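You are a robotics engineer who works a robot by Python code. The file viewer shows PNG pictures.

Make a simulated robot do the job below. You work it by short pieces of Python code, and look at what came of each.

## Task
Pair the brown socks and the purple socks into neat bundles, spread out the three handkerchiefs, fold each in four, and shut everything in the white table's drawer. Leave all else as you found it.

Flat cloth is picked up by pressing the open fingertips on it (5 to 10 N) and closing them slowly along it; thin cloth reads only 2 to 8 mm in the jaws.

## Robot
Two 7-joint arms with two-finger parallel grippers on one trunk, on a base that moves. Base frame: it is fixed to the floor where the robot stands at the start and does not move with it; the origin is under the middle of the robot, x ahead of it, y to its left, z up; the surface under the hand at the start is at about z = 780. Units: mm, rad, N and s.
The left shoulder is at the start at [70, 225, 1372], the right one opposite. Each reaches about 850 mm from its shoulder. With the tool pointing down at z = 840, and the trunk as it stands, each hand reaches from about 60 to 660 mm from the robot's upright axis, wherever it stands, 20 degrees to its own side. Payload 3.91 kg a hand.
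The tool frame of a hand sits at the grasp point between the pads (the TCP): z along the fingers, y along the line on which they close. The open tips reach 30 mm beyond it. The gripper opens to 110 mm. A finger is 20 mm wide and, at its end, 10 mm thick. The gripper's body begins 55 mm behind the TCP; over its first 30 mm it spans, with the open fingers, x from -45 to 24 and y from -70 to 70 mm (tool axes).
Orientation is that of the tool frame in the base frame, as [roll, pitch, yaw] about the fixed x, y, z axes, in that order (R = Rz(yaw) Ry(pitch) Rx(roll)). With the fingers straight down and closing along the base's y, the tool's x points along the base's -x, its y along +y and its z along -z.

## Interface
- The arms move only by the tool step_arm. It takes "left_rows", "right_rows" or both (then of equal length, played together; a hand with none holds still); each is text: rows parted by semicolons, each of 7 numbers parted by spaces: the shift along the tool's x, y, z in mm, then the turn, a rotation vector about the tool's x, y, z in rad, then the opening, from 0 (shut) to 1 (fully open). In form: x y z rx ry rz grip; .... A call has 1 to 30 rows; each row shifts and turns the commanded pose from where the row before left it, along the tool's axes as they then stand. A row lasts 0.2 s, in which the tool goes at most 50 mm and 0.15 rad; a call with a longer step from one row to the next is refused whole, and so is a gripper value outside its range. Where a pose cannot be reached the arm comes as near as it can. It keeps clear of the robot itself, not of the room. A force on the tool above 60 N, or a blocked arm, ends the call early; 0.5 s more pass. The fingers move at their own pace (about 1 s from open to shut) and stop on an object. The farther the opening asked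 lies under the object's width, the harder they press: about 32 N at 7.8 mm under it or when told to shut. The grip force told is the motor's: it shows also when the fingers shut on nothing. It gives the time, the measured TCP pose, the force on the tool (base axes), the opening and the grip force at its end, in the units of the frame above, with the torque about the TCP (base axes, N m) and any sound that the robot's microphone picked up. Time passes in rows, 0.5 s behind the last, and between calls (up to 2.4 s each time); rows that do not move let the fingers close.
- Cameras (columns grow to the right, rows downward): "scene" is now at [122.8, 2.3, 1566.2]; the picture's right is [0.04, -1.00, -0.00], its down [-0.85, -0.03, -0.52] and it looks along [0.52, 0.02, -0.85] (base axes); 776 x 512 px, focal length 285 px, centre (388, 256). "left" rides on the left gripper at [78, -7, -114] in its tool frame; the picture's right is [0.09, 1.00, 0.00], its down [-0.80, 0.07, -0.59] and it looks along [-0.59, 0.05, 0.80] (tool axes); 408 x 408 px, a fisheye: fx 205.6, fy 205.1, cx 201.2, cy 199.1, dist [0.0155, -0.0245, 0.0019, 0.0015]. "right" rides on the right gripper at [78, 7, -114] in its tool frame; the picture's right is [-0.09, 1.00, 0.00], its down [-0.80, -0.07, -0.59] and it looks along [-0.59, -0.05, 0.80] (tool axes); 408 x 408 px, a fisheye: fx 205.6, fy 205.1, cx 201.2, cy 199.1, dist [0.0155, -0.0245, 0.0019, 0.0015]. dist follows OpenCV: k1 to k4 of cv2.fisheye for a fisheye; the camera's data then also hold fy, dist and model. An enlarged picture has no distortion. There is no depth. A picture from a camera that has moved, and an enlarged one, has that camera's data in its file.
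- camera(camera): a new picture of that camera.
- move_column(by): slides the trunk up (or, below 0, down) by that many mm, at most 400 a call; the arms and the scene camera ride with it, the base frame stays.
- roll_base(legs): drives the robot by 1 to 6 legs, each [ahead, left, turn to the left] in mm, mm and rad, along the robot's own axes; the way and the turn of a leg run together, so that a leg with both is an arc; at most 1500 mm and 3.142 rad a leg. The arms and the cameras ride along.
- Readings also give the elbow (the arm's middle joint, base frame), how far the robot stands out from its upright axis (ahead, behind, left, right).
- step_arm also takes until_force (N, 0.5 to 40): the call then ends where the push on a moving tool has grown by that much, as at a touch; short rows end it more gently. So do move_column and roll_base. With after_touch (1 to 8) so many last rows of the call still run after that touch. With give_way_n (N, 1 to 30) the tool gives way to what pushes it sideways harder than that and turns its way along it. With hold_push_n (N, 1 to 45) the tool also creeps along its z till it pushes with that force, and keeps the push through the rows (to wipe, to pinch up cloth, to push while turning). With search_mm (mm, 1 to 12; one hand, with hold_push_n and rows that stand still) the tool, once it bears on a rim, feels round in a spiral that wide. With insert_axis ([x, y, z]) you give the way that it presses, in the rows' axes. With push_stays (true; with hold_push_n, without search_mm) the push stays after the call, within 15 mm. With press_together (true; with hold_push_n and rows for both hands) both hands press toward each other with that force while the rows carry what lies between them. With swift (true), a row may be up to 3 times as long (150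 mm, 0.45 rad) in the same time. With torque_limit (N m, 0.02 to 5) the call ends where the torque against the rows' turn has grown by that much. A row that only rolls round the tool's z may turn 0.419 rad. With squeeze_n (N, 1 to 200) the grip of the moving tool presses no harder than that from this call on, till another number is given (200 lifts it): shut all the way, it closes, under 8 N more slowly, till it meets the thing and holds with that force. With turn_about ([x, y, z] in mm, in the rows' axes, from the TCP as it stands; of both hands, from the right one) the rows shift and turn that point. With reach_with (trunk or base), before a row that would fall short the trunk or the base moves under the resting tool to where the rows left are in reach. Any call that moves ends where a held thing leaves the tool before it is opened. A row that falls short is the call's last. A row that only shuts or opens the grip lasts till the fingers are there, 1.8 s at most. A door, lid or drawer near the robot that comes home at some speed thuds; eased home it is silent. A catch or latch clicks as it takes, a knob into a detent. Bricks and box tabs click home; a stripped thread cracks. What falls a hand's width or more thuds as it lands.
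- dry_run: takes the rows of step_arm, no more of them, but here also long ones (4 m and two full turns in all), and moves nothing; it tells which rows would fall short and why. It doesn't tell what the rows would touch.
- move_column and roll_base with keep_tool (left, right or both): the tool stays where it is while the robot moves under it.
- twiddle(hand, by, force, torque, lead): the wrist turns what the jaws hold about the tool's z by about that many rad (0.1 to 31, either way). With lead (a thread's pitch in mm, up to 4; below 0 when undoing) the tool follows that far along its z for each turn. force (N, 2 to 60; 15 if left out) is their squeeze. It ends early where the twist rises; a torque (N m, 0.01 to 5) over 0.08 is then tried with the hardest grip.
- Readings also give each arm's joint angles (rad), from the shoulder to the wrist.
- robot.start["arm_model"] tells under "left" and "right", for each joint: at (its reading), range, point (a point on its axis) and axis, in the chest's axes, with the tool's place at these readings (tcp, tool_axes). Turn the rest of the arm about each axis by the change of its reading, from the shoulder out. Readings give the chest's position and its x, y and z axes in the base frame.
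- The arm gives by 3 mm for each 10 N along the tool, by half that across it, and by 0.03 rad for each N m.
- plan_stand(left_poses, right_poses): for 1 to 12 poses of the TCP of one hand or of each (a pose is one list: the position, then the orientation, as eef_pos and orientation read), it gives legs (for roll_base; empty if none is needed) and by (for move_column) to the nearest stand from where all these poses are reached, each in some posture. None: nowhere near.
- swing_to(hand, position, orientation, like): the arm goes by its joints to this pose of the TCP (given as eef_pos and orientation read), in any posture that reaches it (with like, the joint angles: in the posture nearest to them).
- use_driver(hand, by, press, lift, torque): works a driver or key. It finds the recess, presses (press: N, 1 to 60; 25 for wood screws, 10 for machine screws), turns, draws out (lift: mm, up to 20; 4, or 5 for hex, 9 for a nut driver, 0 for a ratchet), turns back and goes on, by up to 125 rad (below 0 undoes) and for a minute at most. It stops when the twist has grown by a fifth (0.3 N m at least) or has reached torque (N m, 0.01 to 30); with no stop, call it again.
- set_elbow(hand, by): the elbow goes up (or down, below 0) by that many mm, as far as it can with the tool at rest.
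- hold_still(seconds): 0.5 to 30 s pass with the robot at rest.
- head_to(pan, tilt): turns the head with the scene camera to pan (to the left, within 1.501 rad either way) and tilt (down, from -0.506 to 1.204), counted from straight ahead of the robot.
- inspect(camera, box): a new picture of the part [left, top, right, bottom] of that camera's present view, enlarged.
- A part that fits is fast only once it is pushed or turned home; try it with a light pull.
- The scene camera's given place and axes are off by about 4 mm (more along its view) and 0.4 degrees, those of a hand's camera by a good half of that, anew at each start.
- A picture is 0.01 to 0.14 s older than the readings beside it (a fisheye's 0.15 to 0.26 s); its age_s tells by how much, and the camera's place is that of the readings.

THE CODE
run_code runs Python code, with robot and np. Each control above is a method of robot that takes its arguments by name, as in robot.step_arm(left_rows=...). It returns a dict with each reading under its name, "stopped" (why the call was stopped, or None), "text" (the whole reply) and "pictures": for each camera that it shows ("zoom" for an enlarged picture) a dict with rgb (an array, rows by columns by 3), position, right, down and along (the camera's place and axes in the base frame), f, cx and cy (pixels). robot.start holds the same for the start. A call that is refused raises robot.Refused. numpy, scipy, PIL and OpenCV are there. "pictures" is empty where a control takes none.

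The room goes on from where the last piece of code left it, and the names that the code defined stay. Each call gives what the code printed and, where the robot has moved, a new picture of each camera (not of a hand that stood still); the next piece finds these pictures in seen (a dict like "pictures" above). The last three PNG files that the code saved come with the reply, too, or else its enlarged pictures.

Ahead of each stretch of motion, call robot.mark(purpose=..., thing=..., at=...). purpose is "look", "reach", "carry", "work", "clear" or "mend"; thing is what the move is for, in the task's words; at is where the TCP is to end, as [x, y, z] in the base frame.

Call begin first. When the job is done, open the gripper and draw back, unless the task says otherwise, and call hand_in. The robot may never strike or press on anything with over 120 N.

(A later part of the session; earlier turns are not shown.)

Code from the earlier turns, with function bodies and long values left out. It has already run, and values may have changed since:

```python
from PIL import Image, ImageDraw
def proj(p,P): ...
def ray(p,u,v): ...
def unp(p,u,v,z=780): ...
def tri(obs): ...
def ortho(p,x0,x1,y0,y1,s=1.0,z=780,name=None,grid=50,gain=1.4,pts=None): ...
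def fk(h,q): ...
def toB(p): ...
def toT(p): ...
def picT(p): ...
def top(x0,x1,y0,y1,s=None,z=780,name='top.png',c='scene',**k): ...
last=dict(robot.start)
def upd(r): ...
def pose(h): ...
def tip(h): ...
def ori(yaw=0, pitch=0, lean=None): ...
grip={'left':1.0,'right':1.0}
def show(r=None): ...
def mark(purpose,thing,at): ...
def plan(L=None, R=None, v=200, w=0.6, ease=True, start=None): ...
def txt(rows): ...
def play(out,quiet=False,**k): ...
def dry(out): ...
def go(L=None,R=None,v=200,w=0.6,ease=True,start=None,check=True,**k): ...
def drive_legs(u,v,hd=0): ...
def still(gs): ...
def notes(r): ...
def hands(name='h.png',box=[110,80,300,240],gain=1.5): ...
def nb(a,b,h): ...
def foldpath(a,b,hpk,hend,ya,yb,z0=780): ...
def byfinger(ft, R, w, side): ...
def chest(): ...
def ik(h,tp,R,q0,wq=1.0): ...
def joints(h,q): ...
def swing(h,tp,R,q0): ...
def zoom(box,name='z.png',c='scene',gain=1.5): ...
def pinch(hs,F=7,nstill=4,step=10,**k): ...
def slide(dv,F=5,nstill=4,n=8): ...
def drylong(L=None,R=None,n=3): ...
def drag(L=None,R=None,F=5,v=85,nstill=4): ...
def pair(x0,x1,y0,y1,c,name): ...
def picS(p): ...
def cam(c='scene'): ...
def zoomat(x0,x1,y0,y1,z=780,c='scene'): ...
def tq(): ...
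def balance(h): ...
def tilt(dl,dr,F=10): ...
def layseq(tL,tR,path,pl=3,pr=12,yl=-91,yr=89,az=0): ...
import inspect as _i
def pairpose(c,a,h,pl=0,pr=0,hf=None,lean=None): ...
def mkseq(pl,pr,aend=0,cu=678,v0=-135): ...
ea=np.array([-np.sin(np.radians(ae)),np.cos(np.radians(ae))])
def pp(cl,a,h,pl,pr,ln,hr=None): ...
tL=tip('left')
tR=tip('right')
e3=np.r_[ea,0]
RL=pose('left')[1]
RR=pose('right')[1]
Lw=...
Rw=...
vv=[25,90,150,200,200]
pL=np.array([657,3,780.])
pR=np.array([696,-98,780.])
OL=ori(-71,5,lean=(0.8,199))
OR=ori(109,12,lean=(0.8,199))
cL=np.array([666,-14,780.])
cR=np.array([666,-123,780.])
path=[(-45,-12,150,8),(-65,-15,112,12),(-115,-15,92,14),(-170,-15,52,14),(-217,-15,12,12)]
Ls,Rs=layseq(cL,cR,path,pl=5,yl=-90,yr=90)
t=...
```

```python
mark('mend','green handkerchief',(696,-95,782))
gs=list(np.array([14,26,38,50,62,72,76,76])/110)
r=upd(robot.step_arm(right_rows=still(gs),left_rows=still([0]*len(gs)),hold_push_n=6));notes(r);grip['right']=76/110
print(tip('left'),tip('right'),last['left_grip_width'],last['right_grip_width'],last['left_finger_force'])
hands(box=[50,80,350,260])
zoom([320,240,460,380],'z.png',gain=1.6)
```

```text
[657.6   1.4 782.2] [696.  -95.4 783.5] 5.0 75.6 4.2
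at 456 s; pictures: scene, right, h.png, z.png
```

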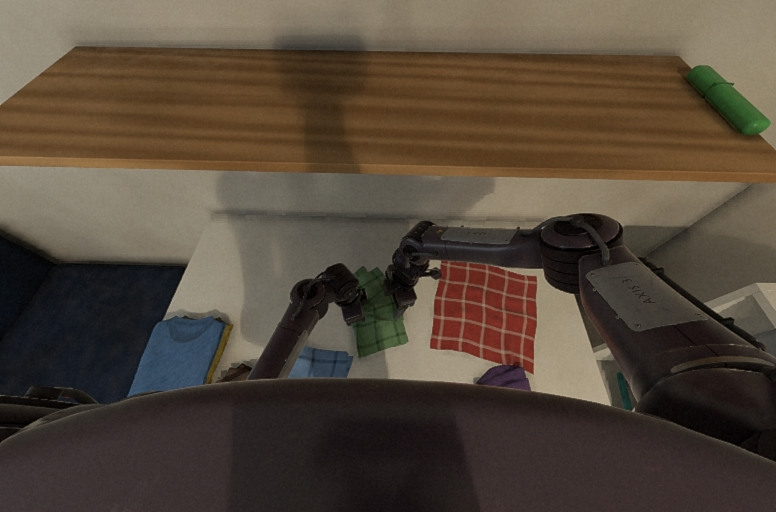

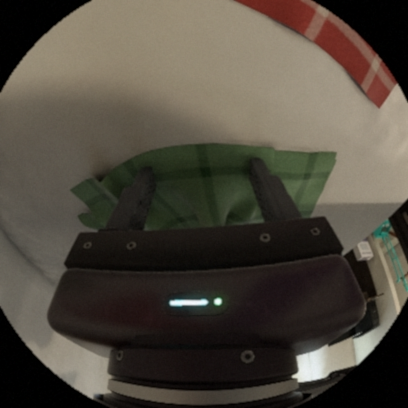

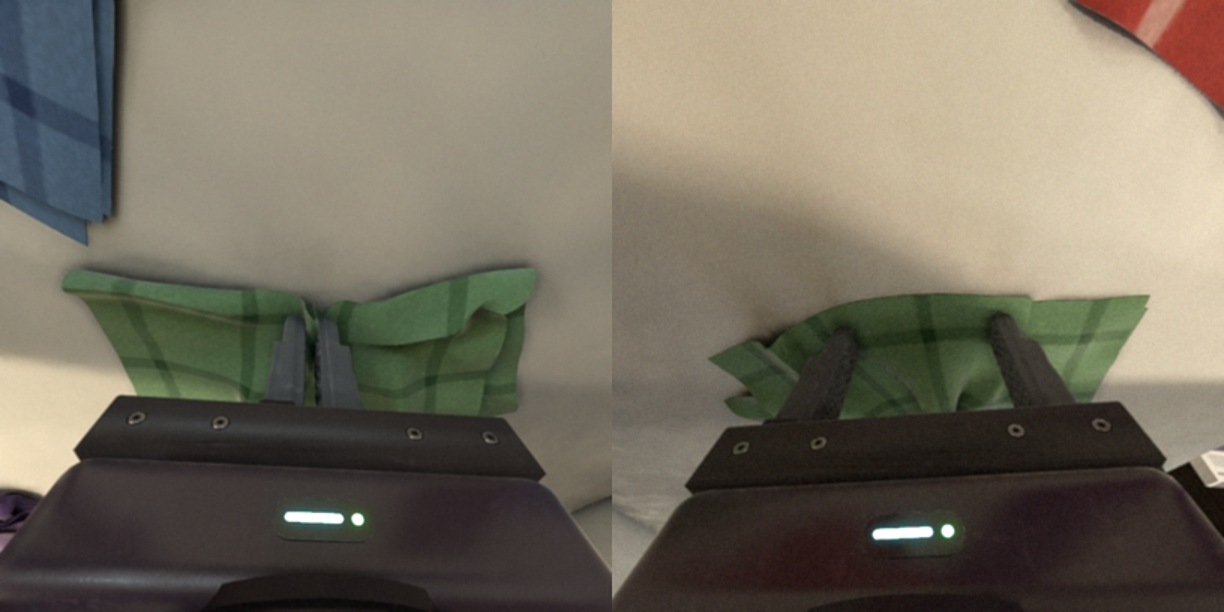

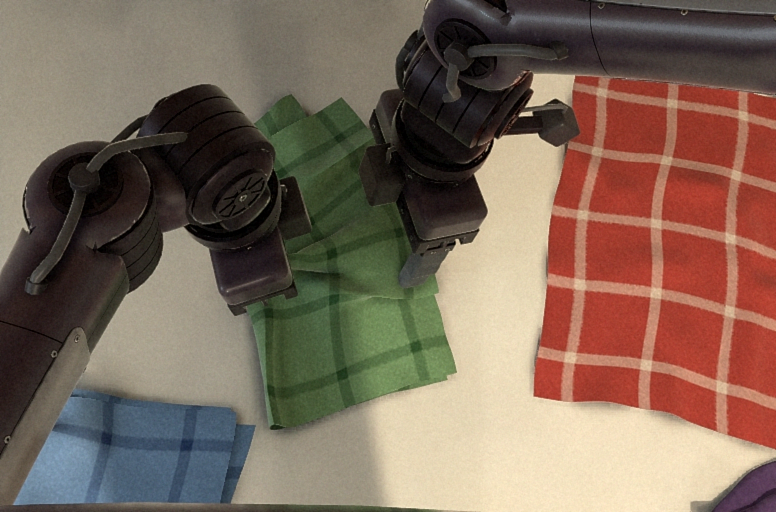

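```python
top(500,880,-220,110,name='top.png',grid=25)
p=cam('right');ortho(p,500,880,-220,110,2.4,781,'r.png',grid=25)
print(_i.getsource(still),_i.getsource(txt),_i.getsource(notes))
print(last['text'])
```

```text
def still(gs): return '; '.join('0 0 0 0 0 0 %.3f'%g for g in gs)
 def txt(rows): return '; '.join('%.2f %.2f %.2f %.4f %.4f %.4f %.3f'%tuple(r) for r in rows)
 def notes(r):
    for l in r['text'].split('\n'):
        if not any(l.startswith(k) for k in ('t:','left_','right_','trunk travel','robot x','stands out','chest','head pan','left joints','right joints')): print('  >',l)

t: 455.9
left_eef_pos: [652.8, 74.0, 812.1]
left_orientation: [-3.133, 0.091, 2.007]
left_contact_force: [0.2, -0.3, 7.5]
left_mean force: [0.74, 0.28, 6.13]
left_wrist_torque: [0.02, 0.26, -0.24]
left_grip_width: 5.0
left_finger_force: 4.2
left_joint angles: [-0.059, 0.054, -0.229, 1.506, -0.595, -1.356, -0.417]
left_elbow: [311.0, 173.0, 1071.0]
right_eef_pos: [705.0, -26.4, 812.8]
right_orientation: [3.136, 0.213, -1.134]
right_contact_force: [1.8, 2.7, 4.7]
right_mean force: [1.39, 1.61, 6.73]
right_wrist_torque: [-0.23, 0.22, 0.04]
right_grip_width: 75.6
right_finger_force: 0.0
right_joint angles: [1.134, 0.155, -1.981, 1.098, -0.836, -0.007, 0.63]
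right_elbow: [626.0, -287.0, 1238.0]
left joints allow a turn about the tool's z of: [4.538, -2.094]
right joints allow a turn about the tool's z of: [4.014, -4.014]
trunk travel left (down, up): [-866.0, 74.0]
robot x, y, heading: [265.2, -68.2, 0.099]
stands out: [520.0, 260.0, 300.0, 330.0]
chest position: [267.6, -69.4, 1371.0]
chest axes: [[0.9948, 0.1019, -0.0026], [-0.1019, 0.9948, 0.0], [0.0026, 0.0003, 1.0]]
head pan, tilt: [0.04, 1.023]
at 456 s; pictures: top.png, r.png
```

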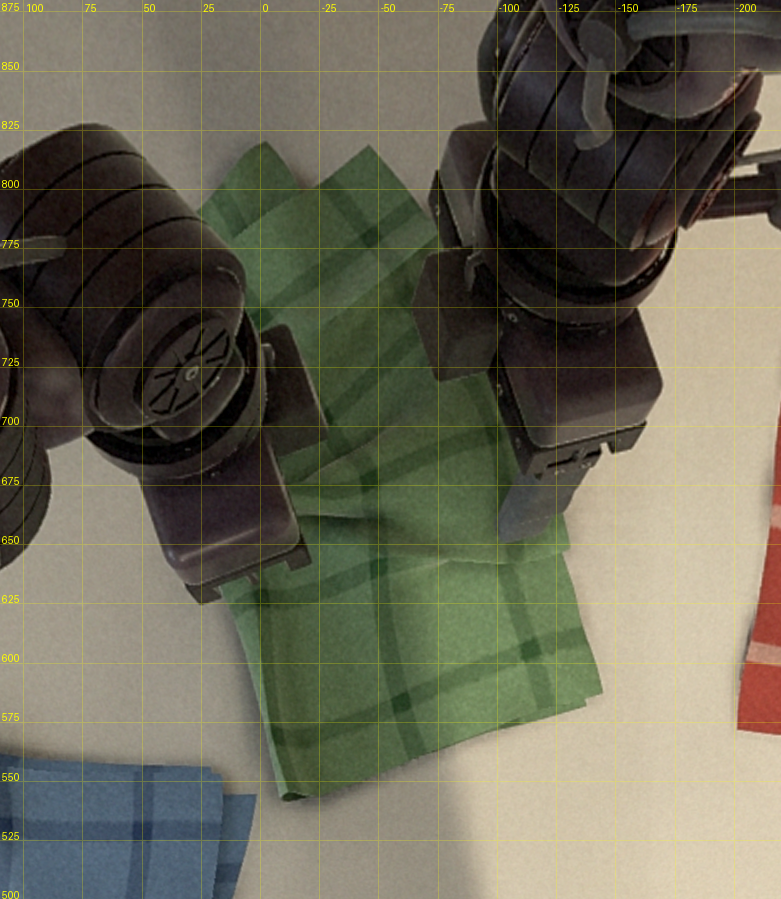

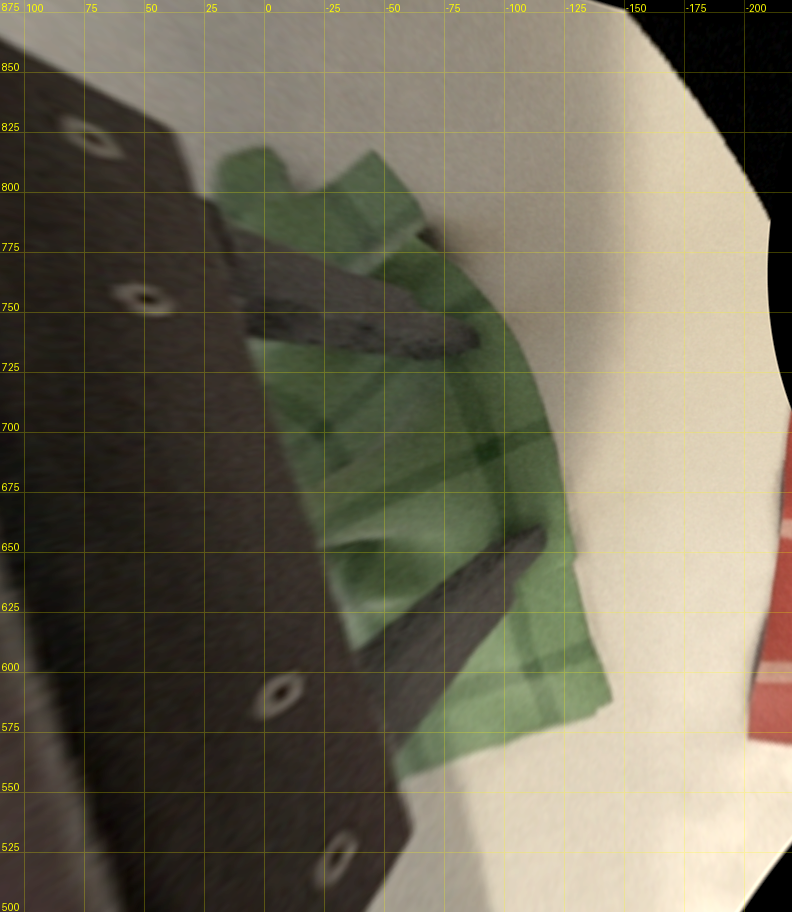

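```python
mark('mend','green handkerchief',(650,50,840))
gs=list(np.array([16,30,44,58,70,78,78])/110)
r=upd(robot.step_arm(left_rows=still(gs),hold_push_n=6));notes(r);grip['left']=78/110
go(L=[(tip('left')+[0,0,22],None,76),((690,75,845),ori(-90,0),30)],R=[(tip('right')+[0,0,22],None,76),((660,-190,845),ori(90,8),30)],v=[80,160])
top(500,880,-220,110,name='top.png',grid=25)
hands(box=[50,60,350,260])
```

```text
at 466 s; pictures: scene, right, left, top.png, h.png
```

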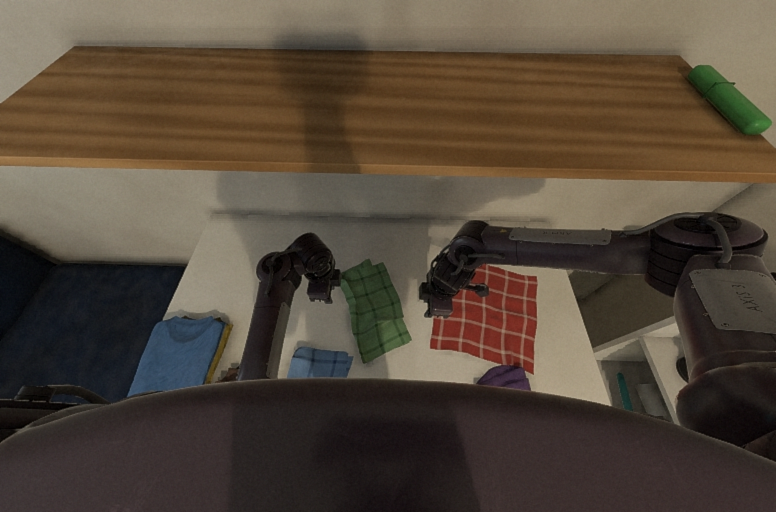

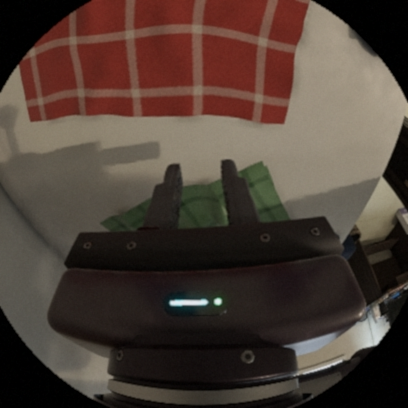

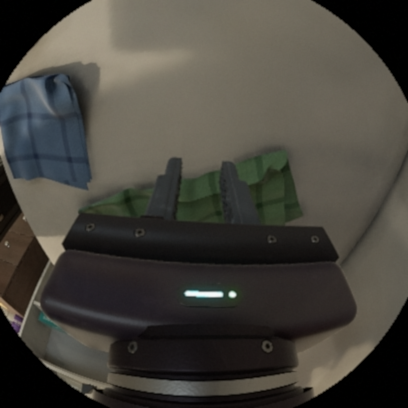

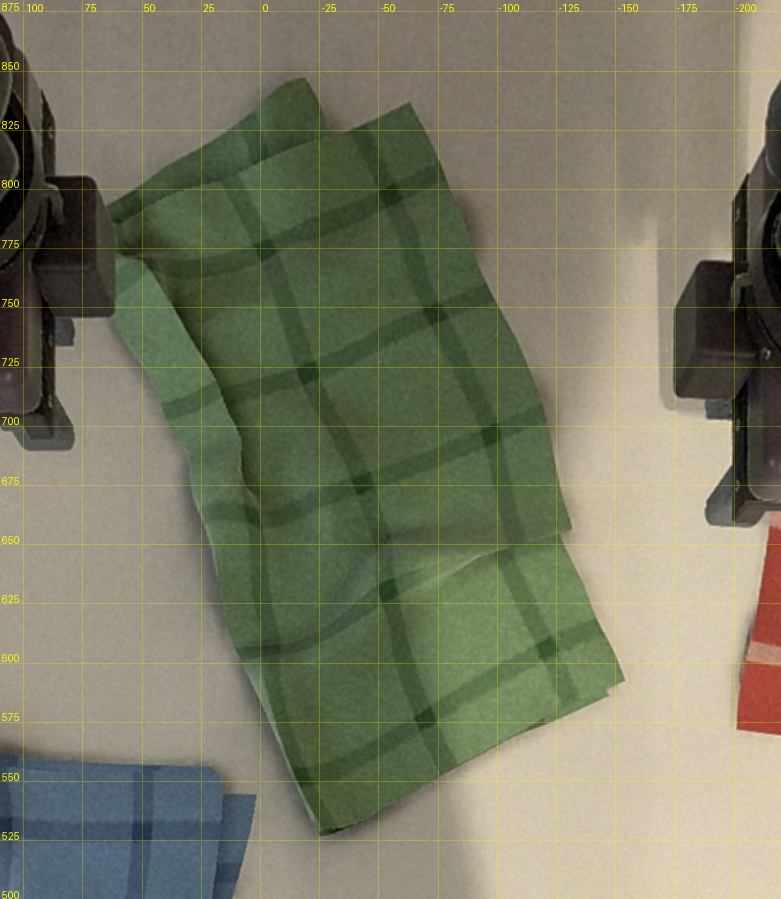

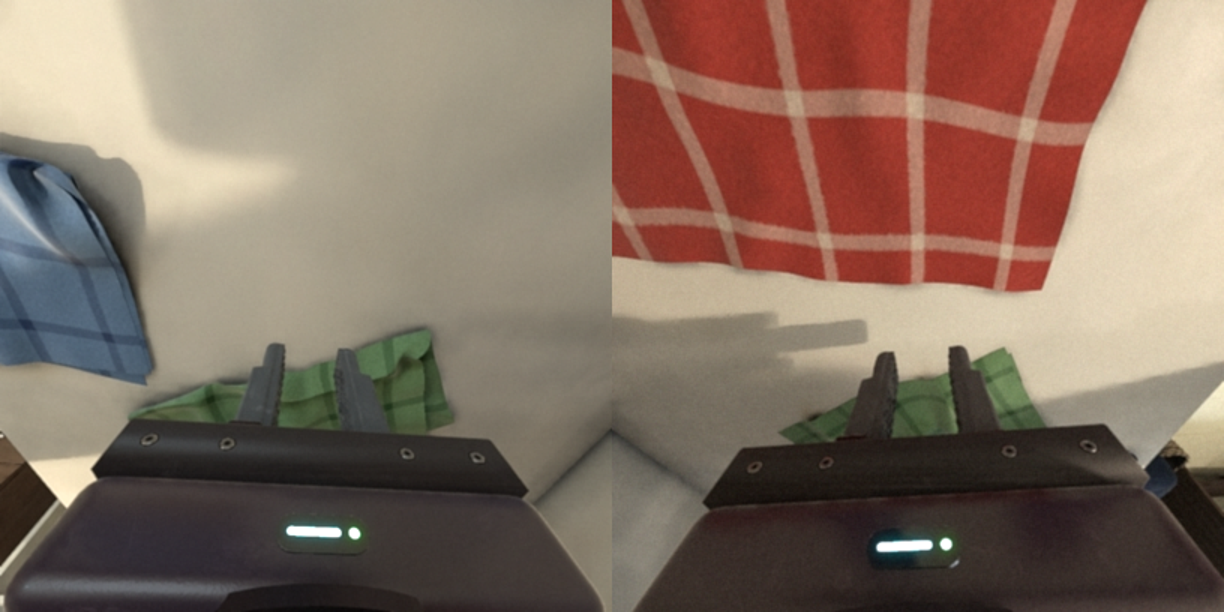

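```python
zoom([225,135,315,225],'z2.png','left',gain=2.6)
Image.open('z2.png').resize((900,900),Image.LANCZOS).save('z2.png')
zoom([330,252,420,312],'z.png',gain=2.2)
im=Image.open('z.png');im.resize((im.width*3//2,im.height*3//2),Image.LANCZOS).save('z.png')
```

```text
at 466 s; pictures: z2.png, z.png
```

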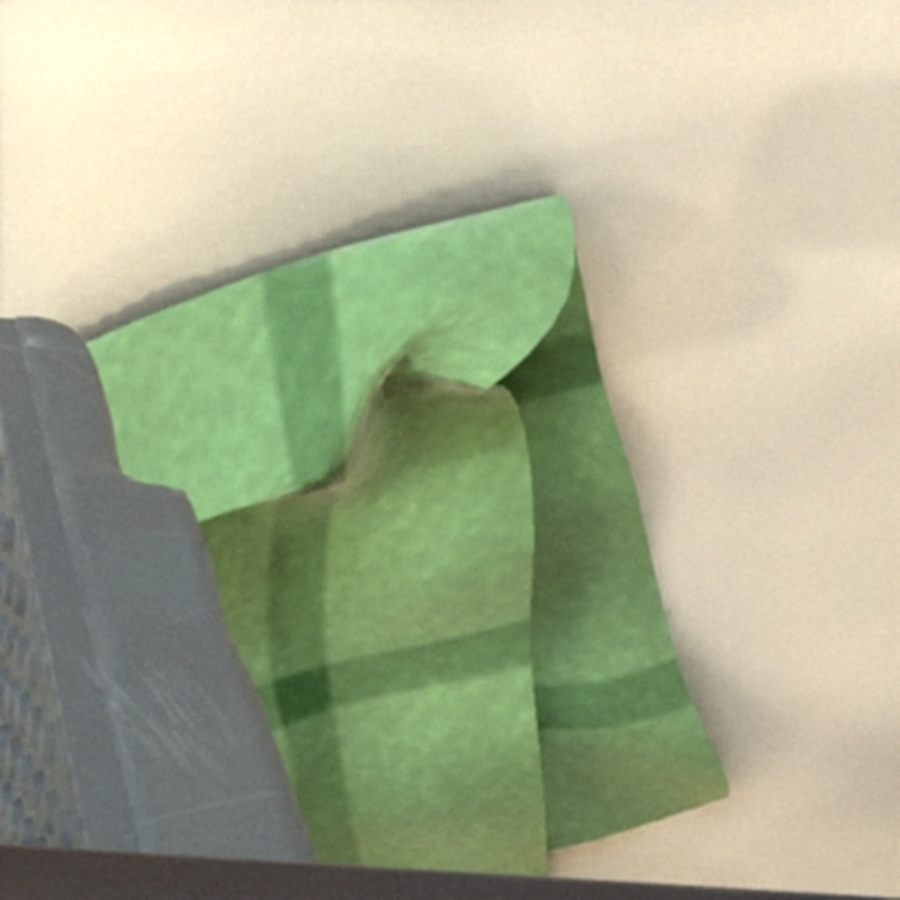

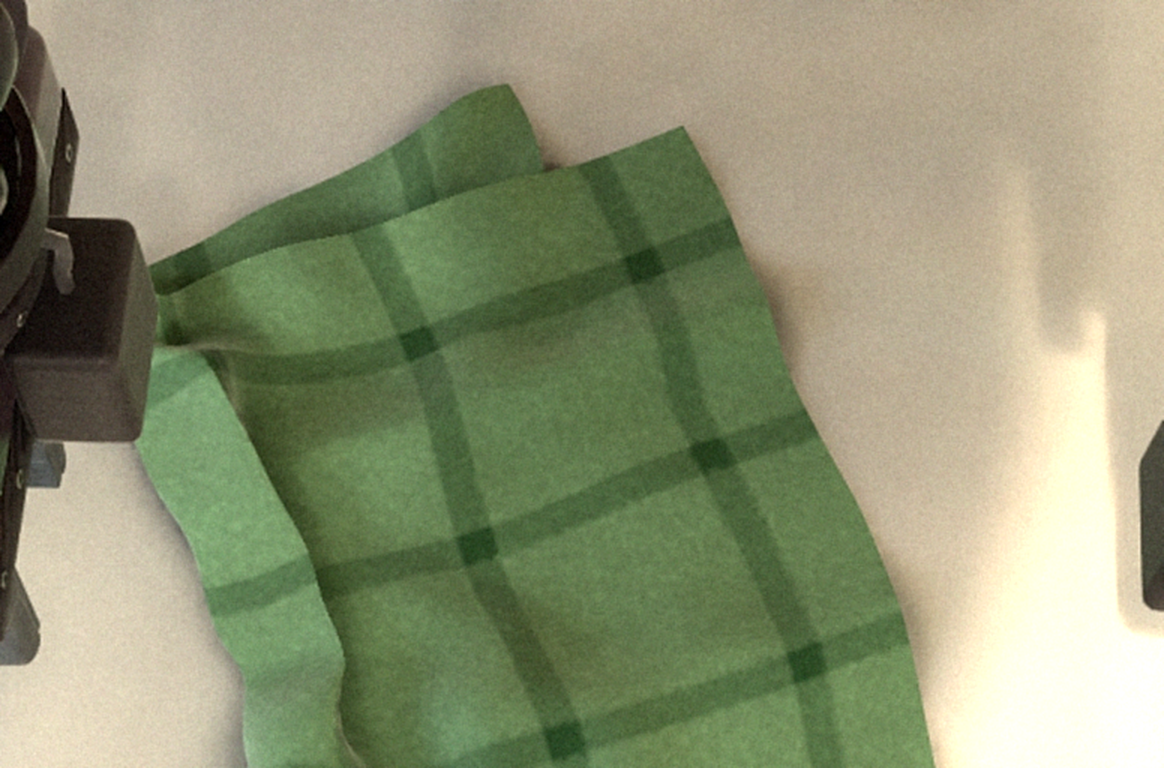

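```python
pT=np.array([806,-61,780.]);OT=ori(-68,0,lean=(0.7,202))
Lw=[(pT+[-5,15,35],OT,28),(pT+[0,0,6],OT,28),(pT+[-5,20,70],OT),((775,120,900),ori(-80,0))]
drylong(L=Lw)
pB=np.array([824,-5,780.]);OB=ori(31,18)
drylong(R=[(pB+[-30,-40,50],OB),(pB+[0,0,6],OB)])
for hh,uu,ln in [(285,660,28),(285,640,20),(270,680,30)]:
    for yr in (20,60,90):
        Ls=[((775,120,900),ori(-80,0)),((uu,105,780+hh),ori(-90,0,lean=(ln,0))),((720,105,970),ori(-90,0,lean=(ln*.8,0))),((860,105,792),ori(-90,0,lean=(10,0)))]
        Rs=[(pB+[0,0,6],OB),((uu,-140,780+hh),ori(yr,0,lean=(ln,15))),((720,-140,970),ori(yr,0,lean=(ln*.8,15))),((860,-140,792),ori(yr,0,lean=(14,15)))]
        print(hh,uu,ln,yr,end=' ');drylong(Ls,Rs)
```

```text
drylong: every row is in reach
drylong: every row is in reach
285 660 28 20 drylong: every row is in reach
285 660 28 60 drylong: every row is in reach
285 660 28 90 drylong: every row is in reach
285 640 20 20 drylong: every row is in reach
285 640 20 60 drylong: every row is in reach
285 640 20 90 drylong: every row is in reach
270 680 30 20 drylong: every row is in reach
270 680 30 60 drylong: every row is in reach
270 680 30 90 drylong: every row is in reach
at 466 s; pictures: scene
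```

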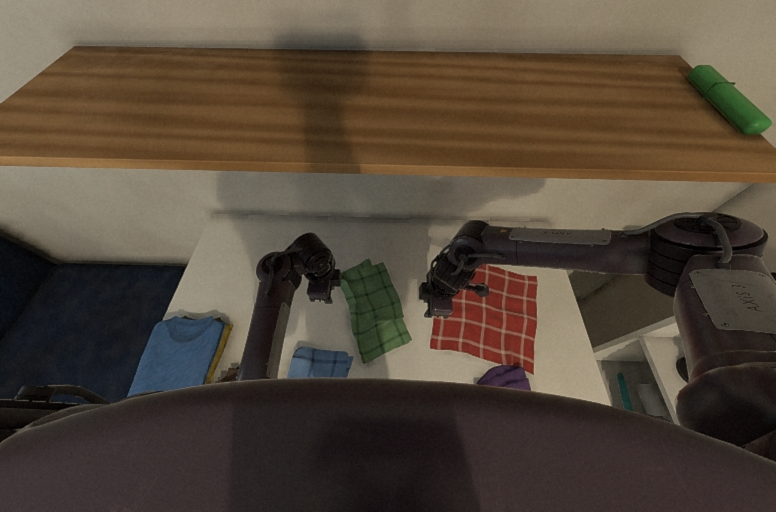

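```python
def pinch(hs,F=7,nstill=4,step=9,**k):
    rows={}
    n=max(int(np.floor(grip[h]*110/step)) for h in hs)
    for h in hs:
        g=grip[h]; gs=[g]*nstill+list(np.linspace(g,0,n+1)[1:])+[0]
        rows[h+'_rows']=still(gs); grip[h]=0.
    r=upd(robot.step_arm(**rows,hold_push_n=F,**k));notes(r)
    print('pinch',{h:(tip(h).round(1),last[h+'_grip_width'],last[h+'_finger_force']) for h in hs});return r
mark('mend','green handkerchief',(806,-61,780))
go(L=[(pT+[-12,22,35],OT,28),(pT+[0,0,5],OT,28)],v=[200,80])
pinch(['left'],8,nstill=4)
zoom([130,100,280,230],'z2.png','left',gain=2.2)
```

```text
pinch {'left': (array([807.2, -61.6, 781.3]), 2.2, 15.6)}
at 475 s; pictures: scene, left, z2.png
```

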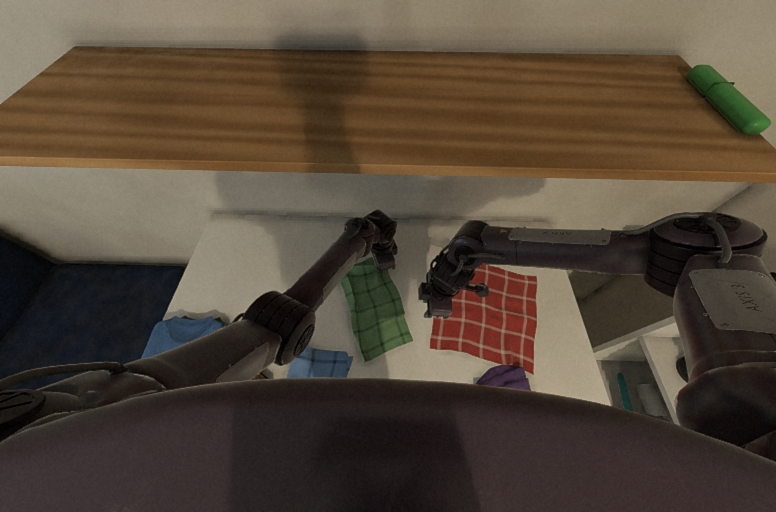

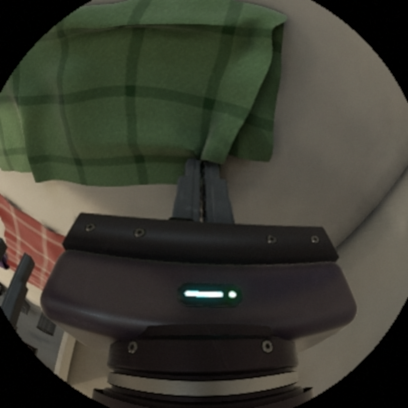

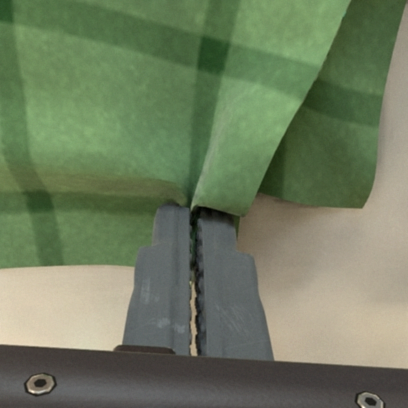

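```python
mark('mend','green handkerchief',(770,140,890))
go(L=[((803,-45,820),OT),((790,30,880),ori(-74,0)),((770,135,885),ori(-85,0))],
   R=[((680,-185,850),ori(80,10),28),((720,-140,850),ori(58,14),28),((775,-70,835),ori(33,18),28)],v=[110,170,170],w=0.7)
print(last['left_grip_width'],last['left_finger_force'],toT(last['right_elbow']))
top(500,900,-220,200,name='top.png',grid=25)
p=cam('right');ortho(p,700,900,-120,120,4,781,'r.png',grid=25)
```

```text
2.2 16.0 [ 579.1 -367.8 1218. ]
at 478 s; pictures: scene, right, left, top.png, r.png
```

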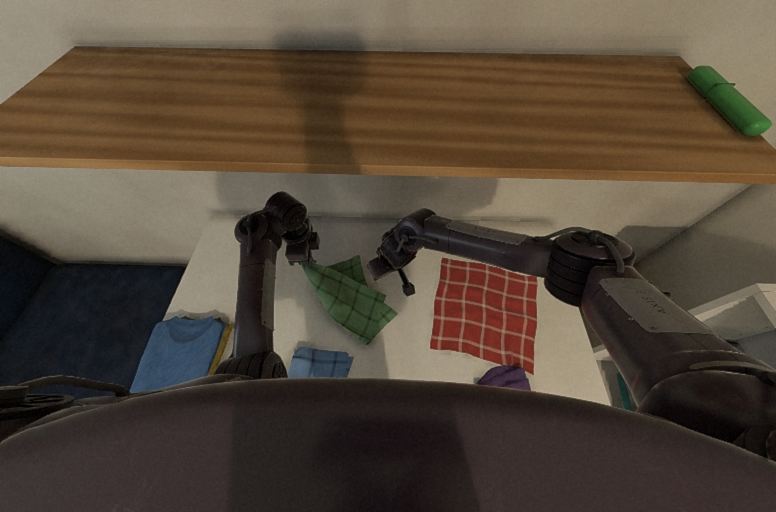

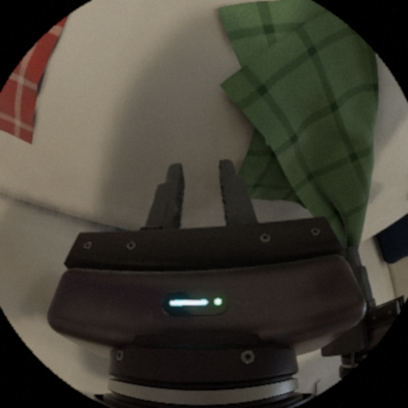

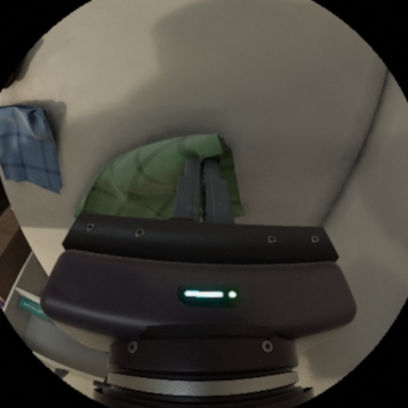

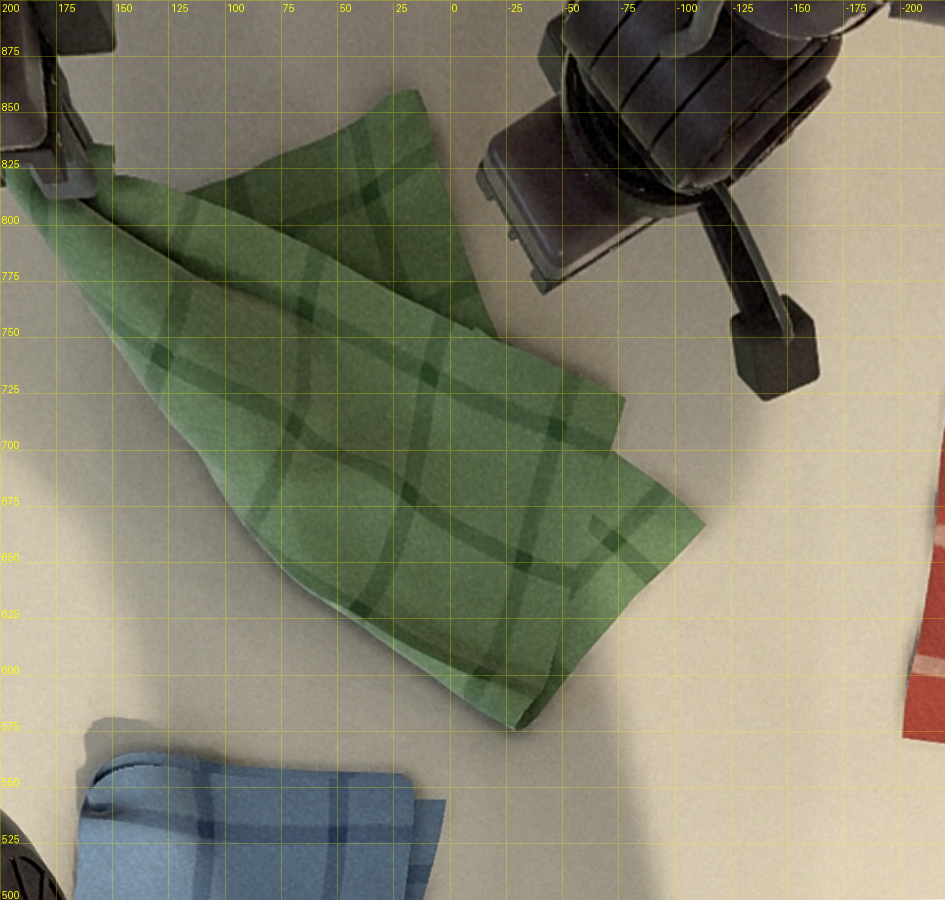

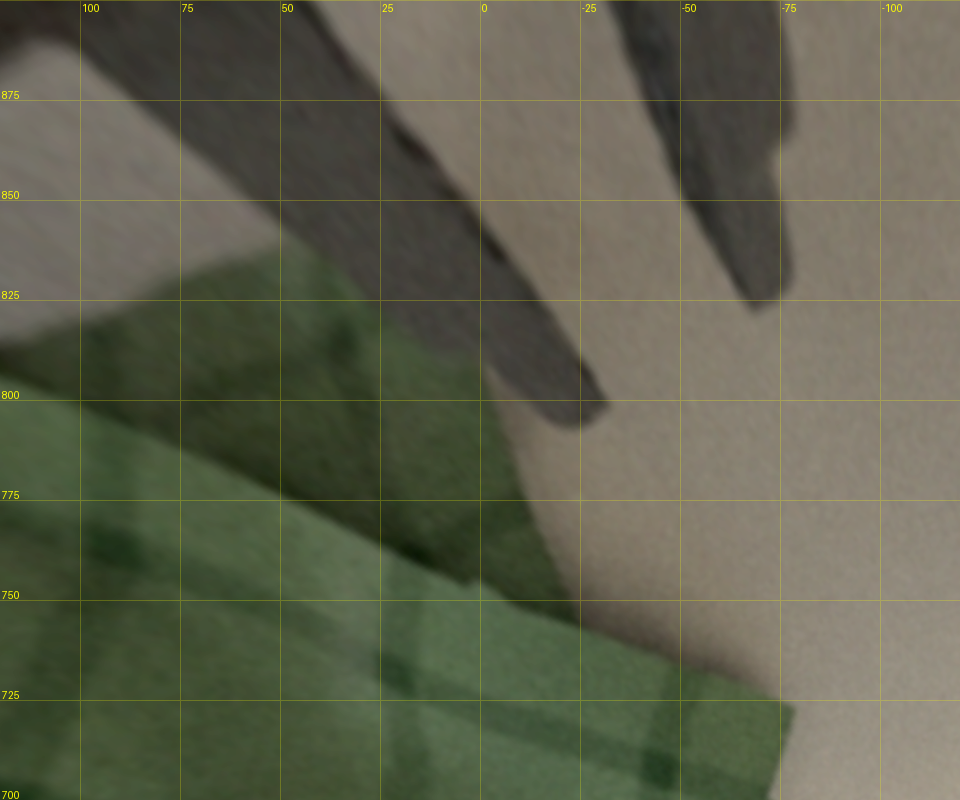

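```python
OB=ori(30,24);pB=np.array([838,36,784.])
mark('mend','green handkerchief',(838,36,784))
Lw=[((770,160,890),ori(-86,4)),((770,165,892),ori(-86,8))]
Rw=[(pB+[-14,-14,26],OB,26),(pB+[0,0,5],OB,26)]
t=dry(plan(Lw,Rw,v=[170,70]))
if 'every row' in t:
    go(Lw,Rw,v=[170,70])
    top(700,900,-120,160,name='top.png',grid=25)
    p=zoom([120,90,300,230],'z2.png','right',gain=2.4)
```

```text
dry(7): right hand would fall short: row 6 (row 6: the arm is stretched; short by 12.0 mm and 0.0 rad; the last pose is in reach with the trunk moved by -100.0 mm; with reach_with the robot looks for a place from which the rows are in reach)
at 478 s; pictures: scene
```

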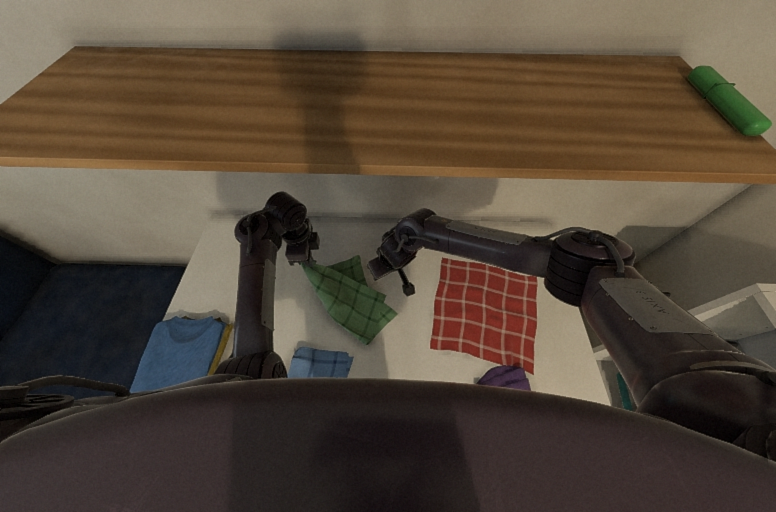

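```python
r=upd(robot.move_column(by=-60,keep_tool='both'));notes(r)
print(tip('left'),tip('right'),toT(last['right_elbow']))
OB=ori(30,21);pB=np.array([838,36,783.5])
Rw=[(pB+[-14,-14,26],OB,26),(pB+[0,0,5],OB,26)]
drylong(R=[(pB+[0,0,-8],OB)])
t=dry(plan(Lw,Rw,v=[170,70]))
if 'every row' in t:
    go(Lw,Rw,v=[170,70])
    top(700,900,-120,160,name='top.png',grid=25)
    p=zoom([120,90,300,230],'z2.png','right',gain=2.4)
```

```text
[767.9 135.8 882. ] [775.7 -69.3 835.2] [ 589.6 -383.  1183. ]
drylong: every row is in reach
dry(7): every row is in reach
at 483 s; pictures: scene, right, left, top.png, z2.png
```

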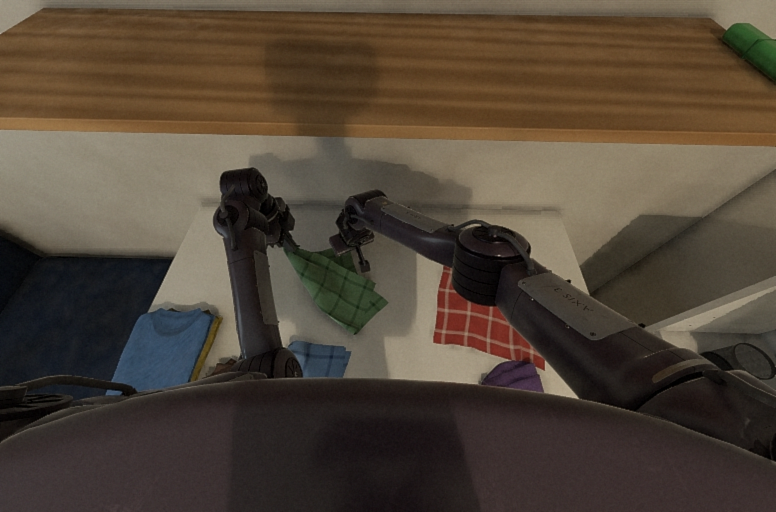

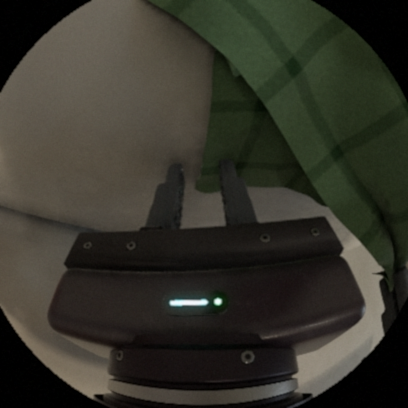

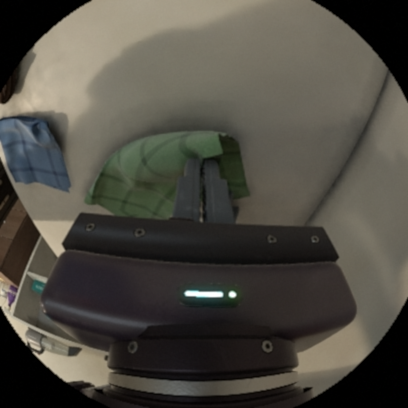

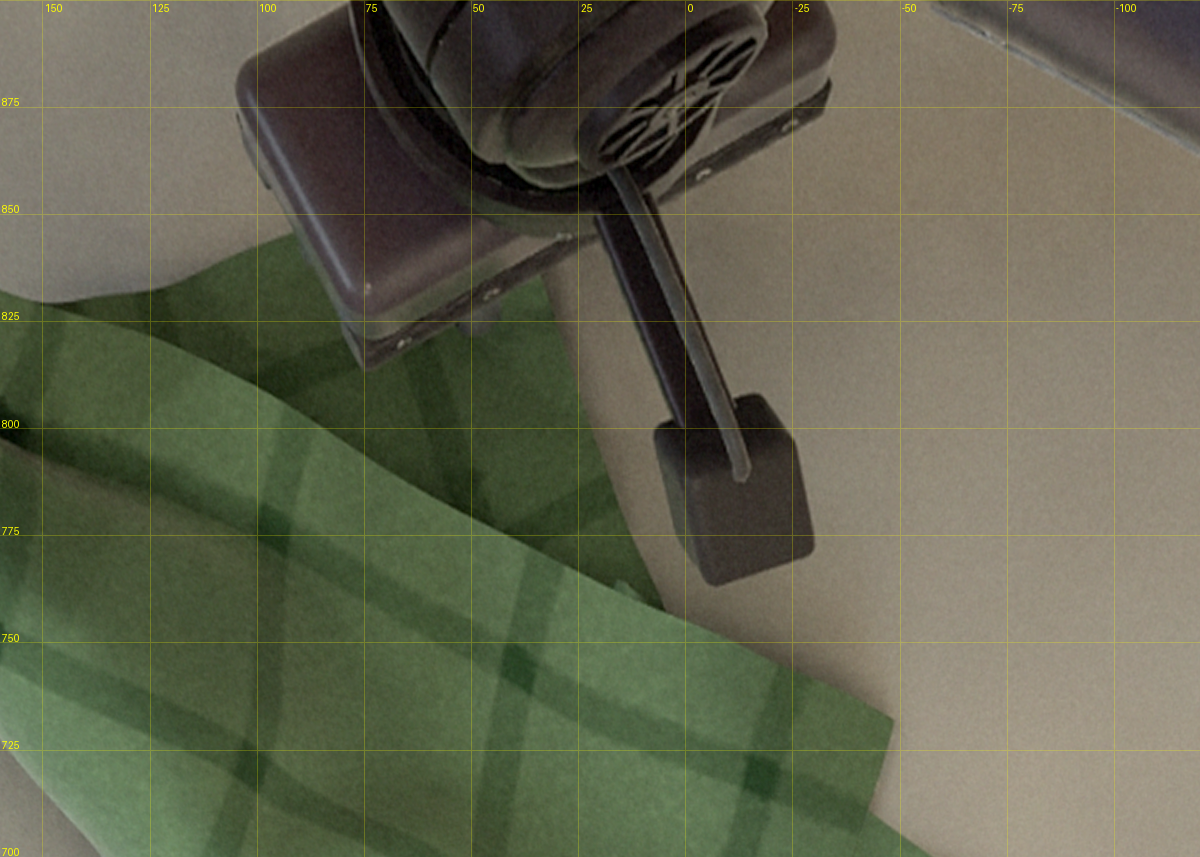

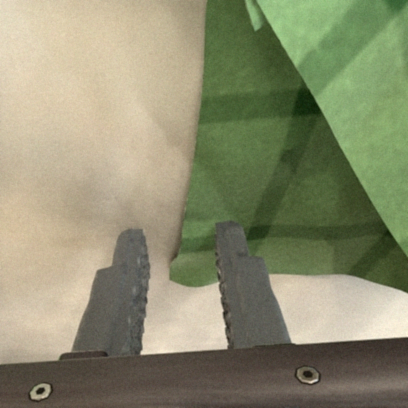

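```python
zoom([190,20,280,110],'z2.png','right',gain=2.8)
Image.open('z2.png').resize((900,900),Image.LANCZOS).save('z2.png')
top(730,800,-30,60,name='top.png',grid=10)
```

```text
at 483 s; pictures: z2.png, top.png
```

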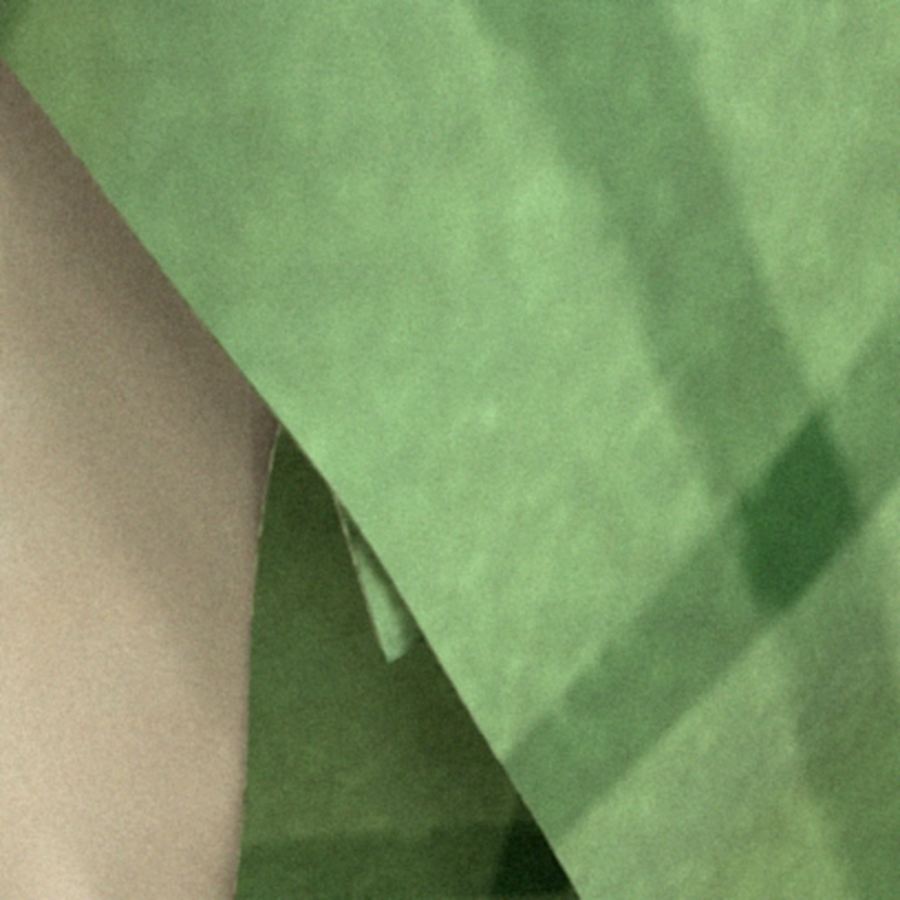

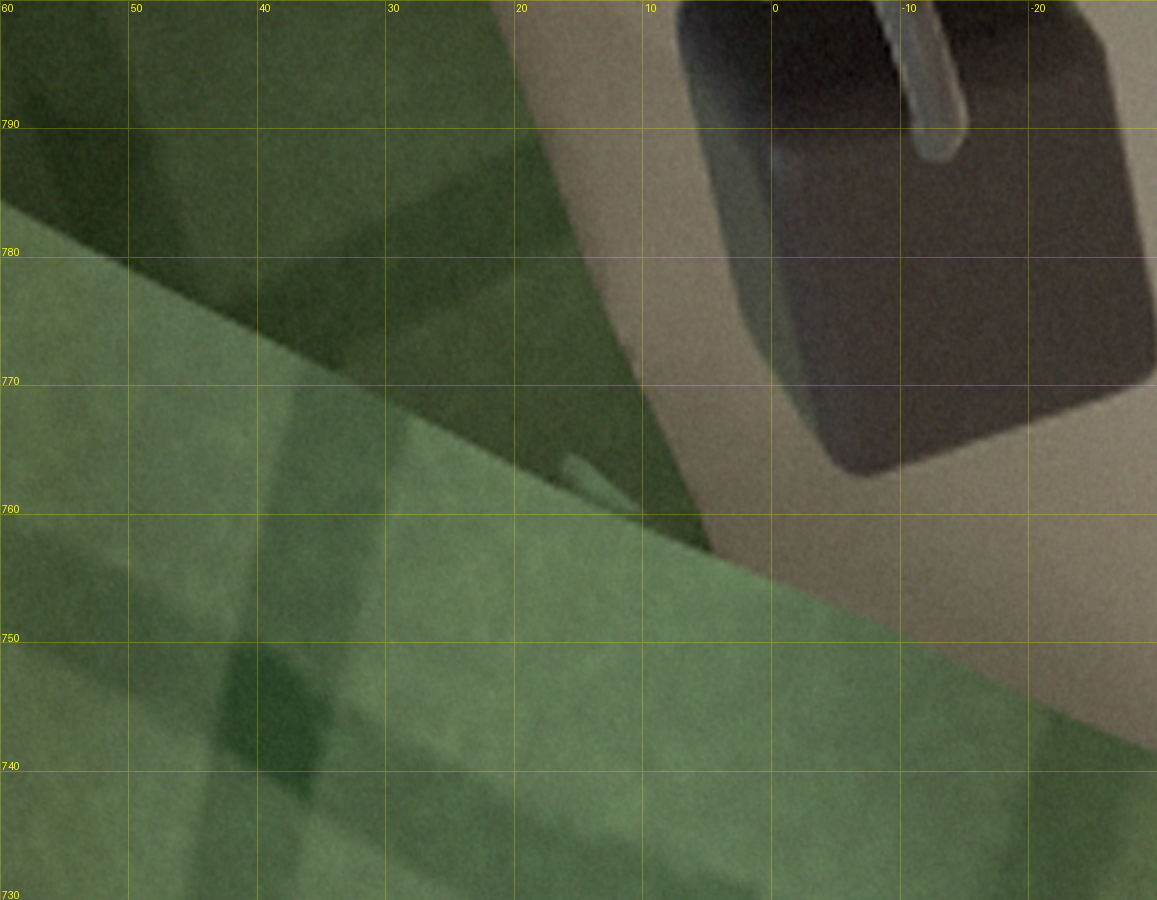

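```python
OB=ori(30,23);pB=np.array([846,63,784.])
t=drylong(R=[(pB+[0,0,-6],OB)])
if 'every row' in t:
    go(R=[(pB+[-4,-12,9],OB,26),(pB+[0,0,3],OB,26)],v=60)
    zoom([120,90,300,230],'z.png','right',gain=2.4)
    pinch(['right'],8,nstill=4)
    zoom([120,90,300,230],'z2.png','right',gain=2.4)
```

```text
drylong: right hand would fall short: row 1 (row 1: the arm would meet the robot's body; short by 23.0 mm and 0.035 rad; the last pose is in reach with the trunk moved by -100.0 mm; with reach_with the robot looks for a place from which the rows are in reach)
at 483 s; pictures: scene
```

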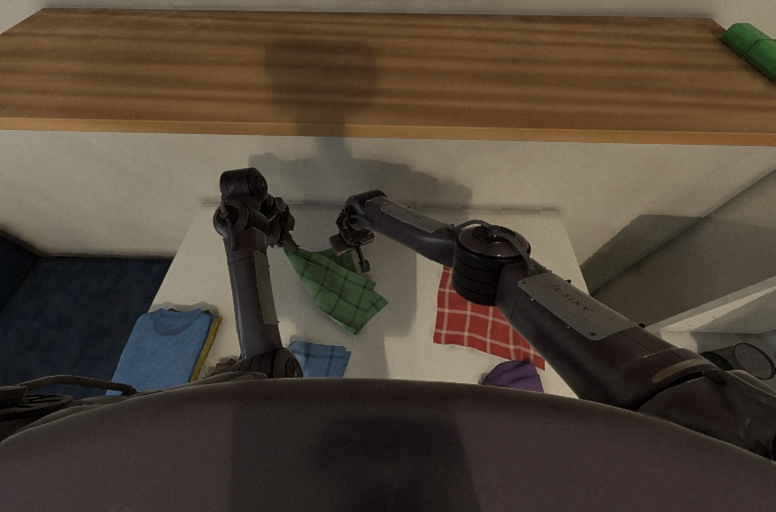

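```python
for y,pt,pp_ in [(40,28,(846,60)),(50,28,(846,60)),(35,34,(848,62)),(55,22,(842,60)),(30,23,(846,54)),(45,24,(846,55))]:
    print(y,pt,pp_,end=' ');drylong(R=[((pp_[0],pp_[1],779),ori(y,pt))])
```

```text
40 28 (846, 60) drylong: every row is in reach
50 28 (846, 60) drylong: every row is in reach
35 34 (848, 62) drylong: every row is in reach
55 22 (842, 60) drylong: right hand would fall short: row 1 (row 1: the arm would meet the robot's body; short by 11.0 mm and 0.192 rad; the last pose is in reach with the trunk moved by -100.0 mm; with reach_with the robot looks for a place from which the rows are in reach)
30 23 (846, 54) drylong: right hand would fall short: row 1 (row 1: the arm would meet the robot's body; short by 14.0 mm and 0.017 rad; the last pose is in reach with the trunk moved by -100.0 mm; with reach_with the robot looks for a place from which the rows are in reach)
45 24 (846, 55) drylong: right hand would fall short: row 1 (row 1: the arm would meet the robot's body; short by 7.0 mm and 0.087 rad; the last pose is in reach with the trunk moved by -100.0 mm; with reach_with the robot looks for a place from which the rows are in reach)
at 483 s; pictures: scene
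```

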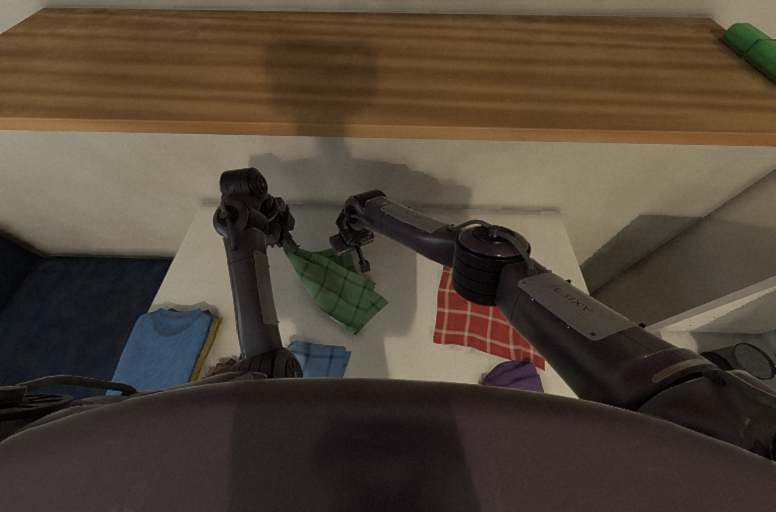

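```python
OB=ori(40,29);pB=np.array([845,62,784.5])
go(R=[(pB+[-4,-12,10],ori(36,26),26),(pB+[0,0,3],OB,26)],v=60)
zoom([120,90,300,230],'z.png','right',gain=2.4)
pinch(['right'],8,nstill=4)
zoom([120,90,300,230],'z2.png','right',gain=2.4)
```

```text
pinch {'right': (array([848.3,  65.7, 785.9]), 1.9, 32.2)}
at 487 s; pictures: scene, right, z.png, z2.png
```

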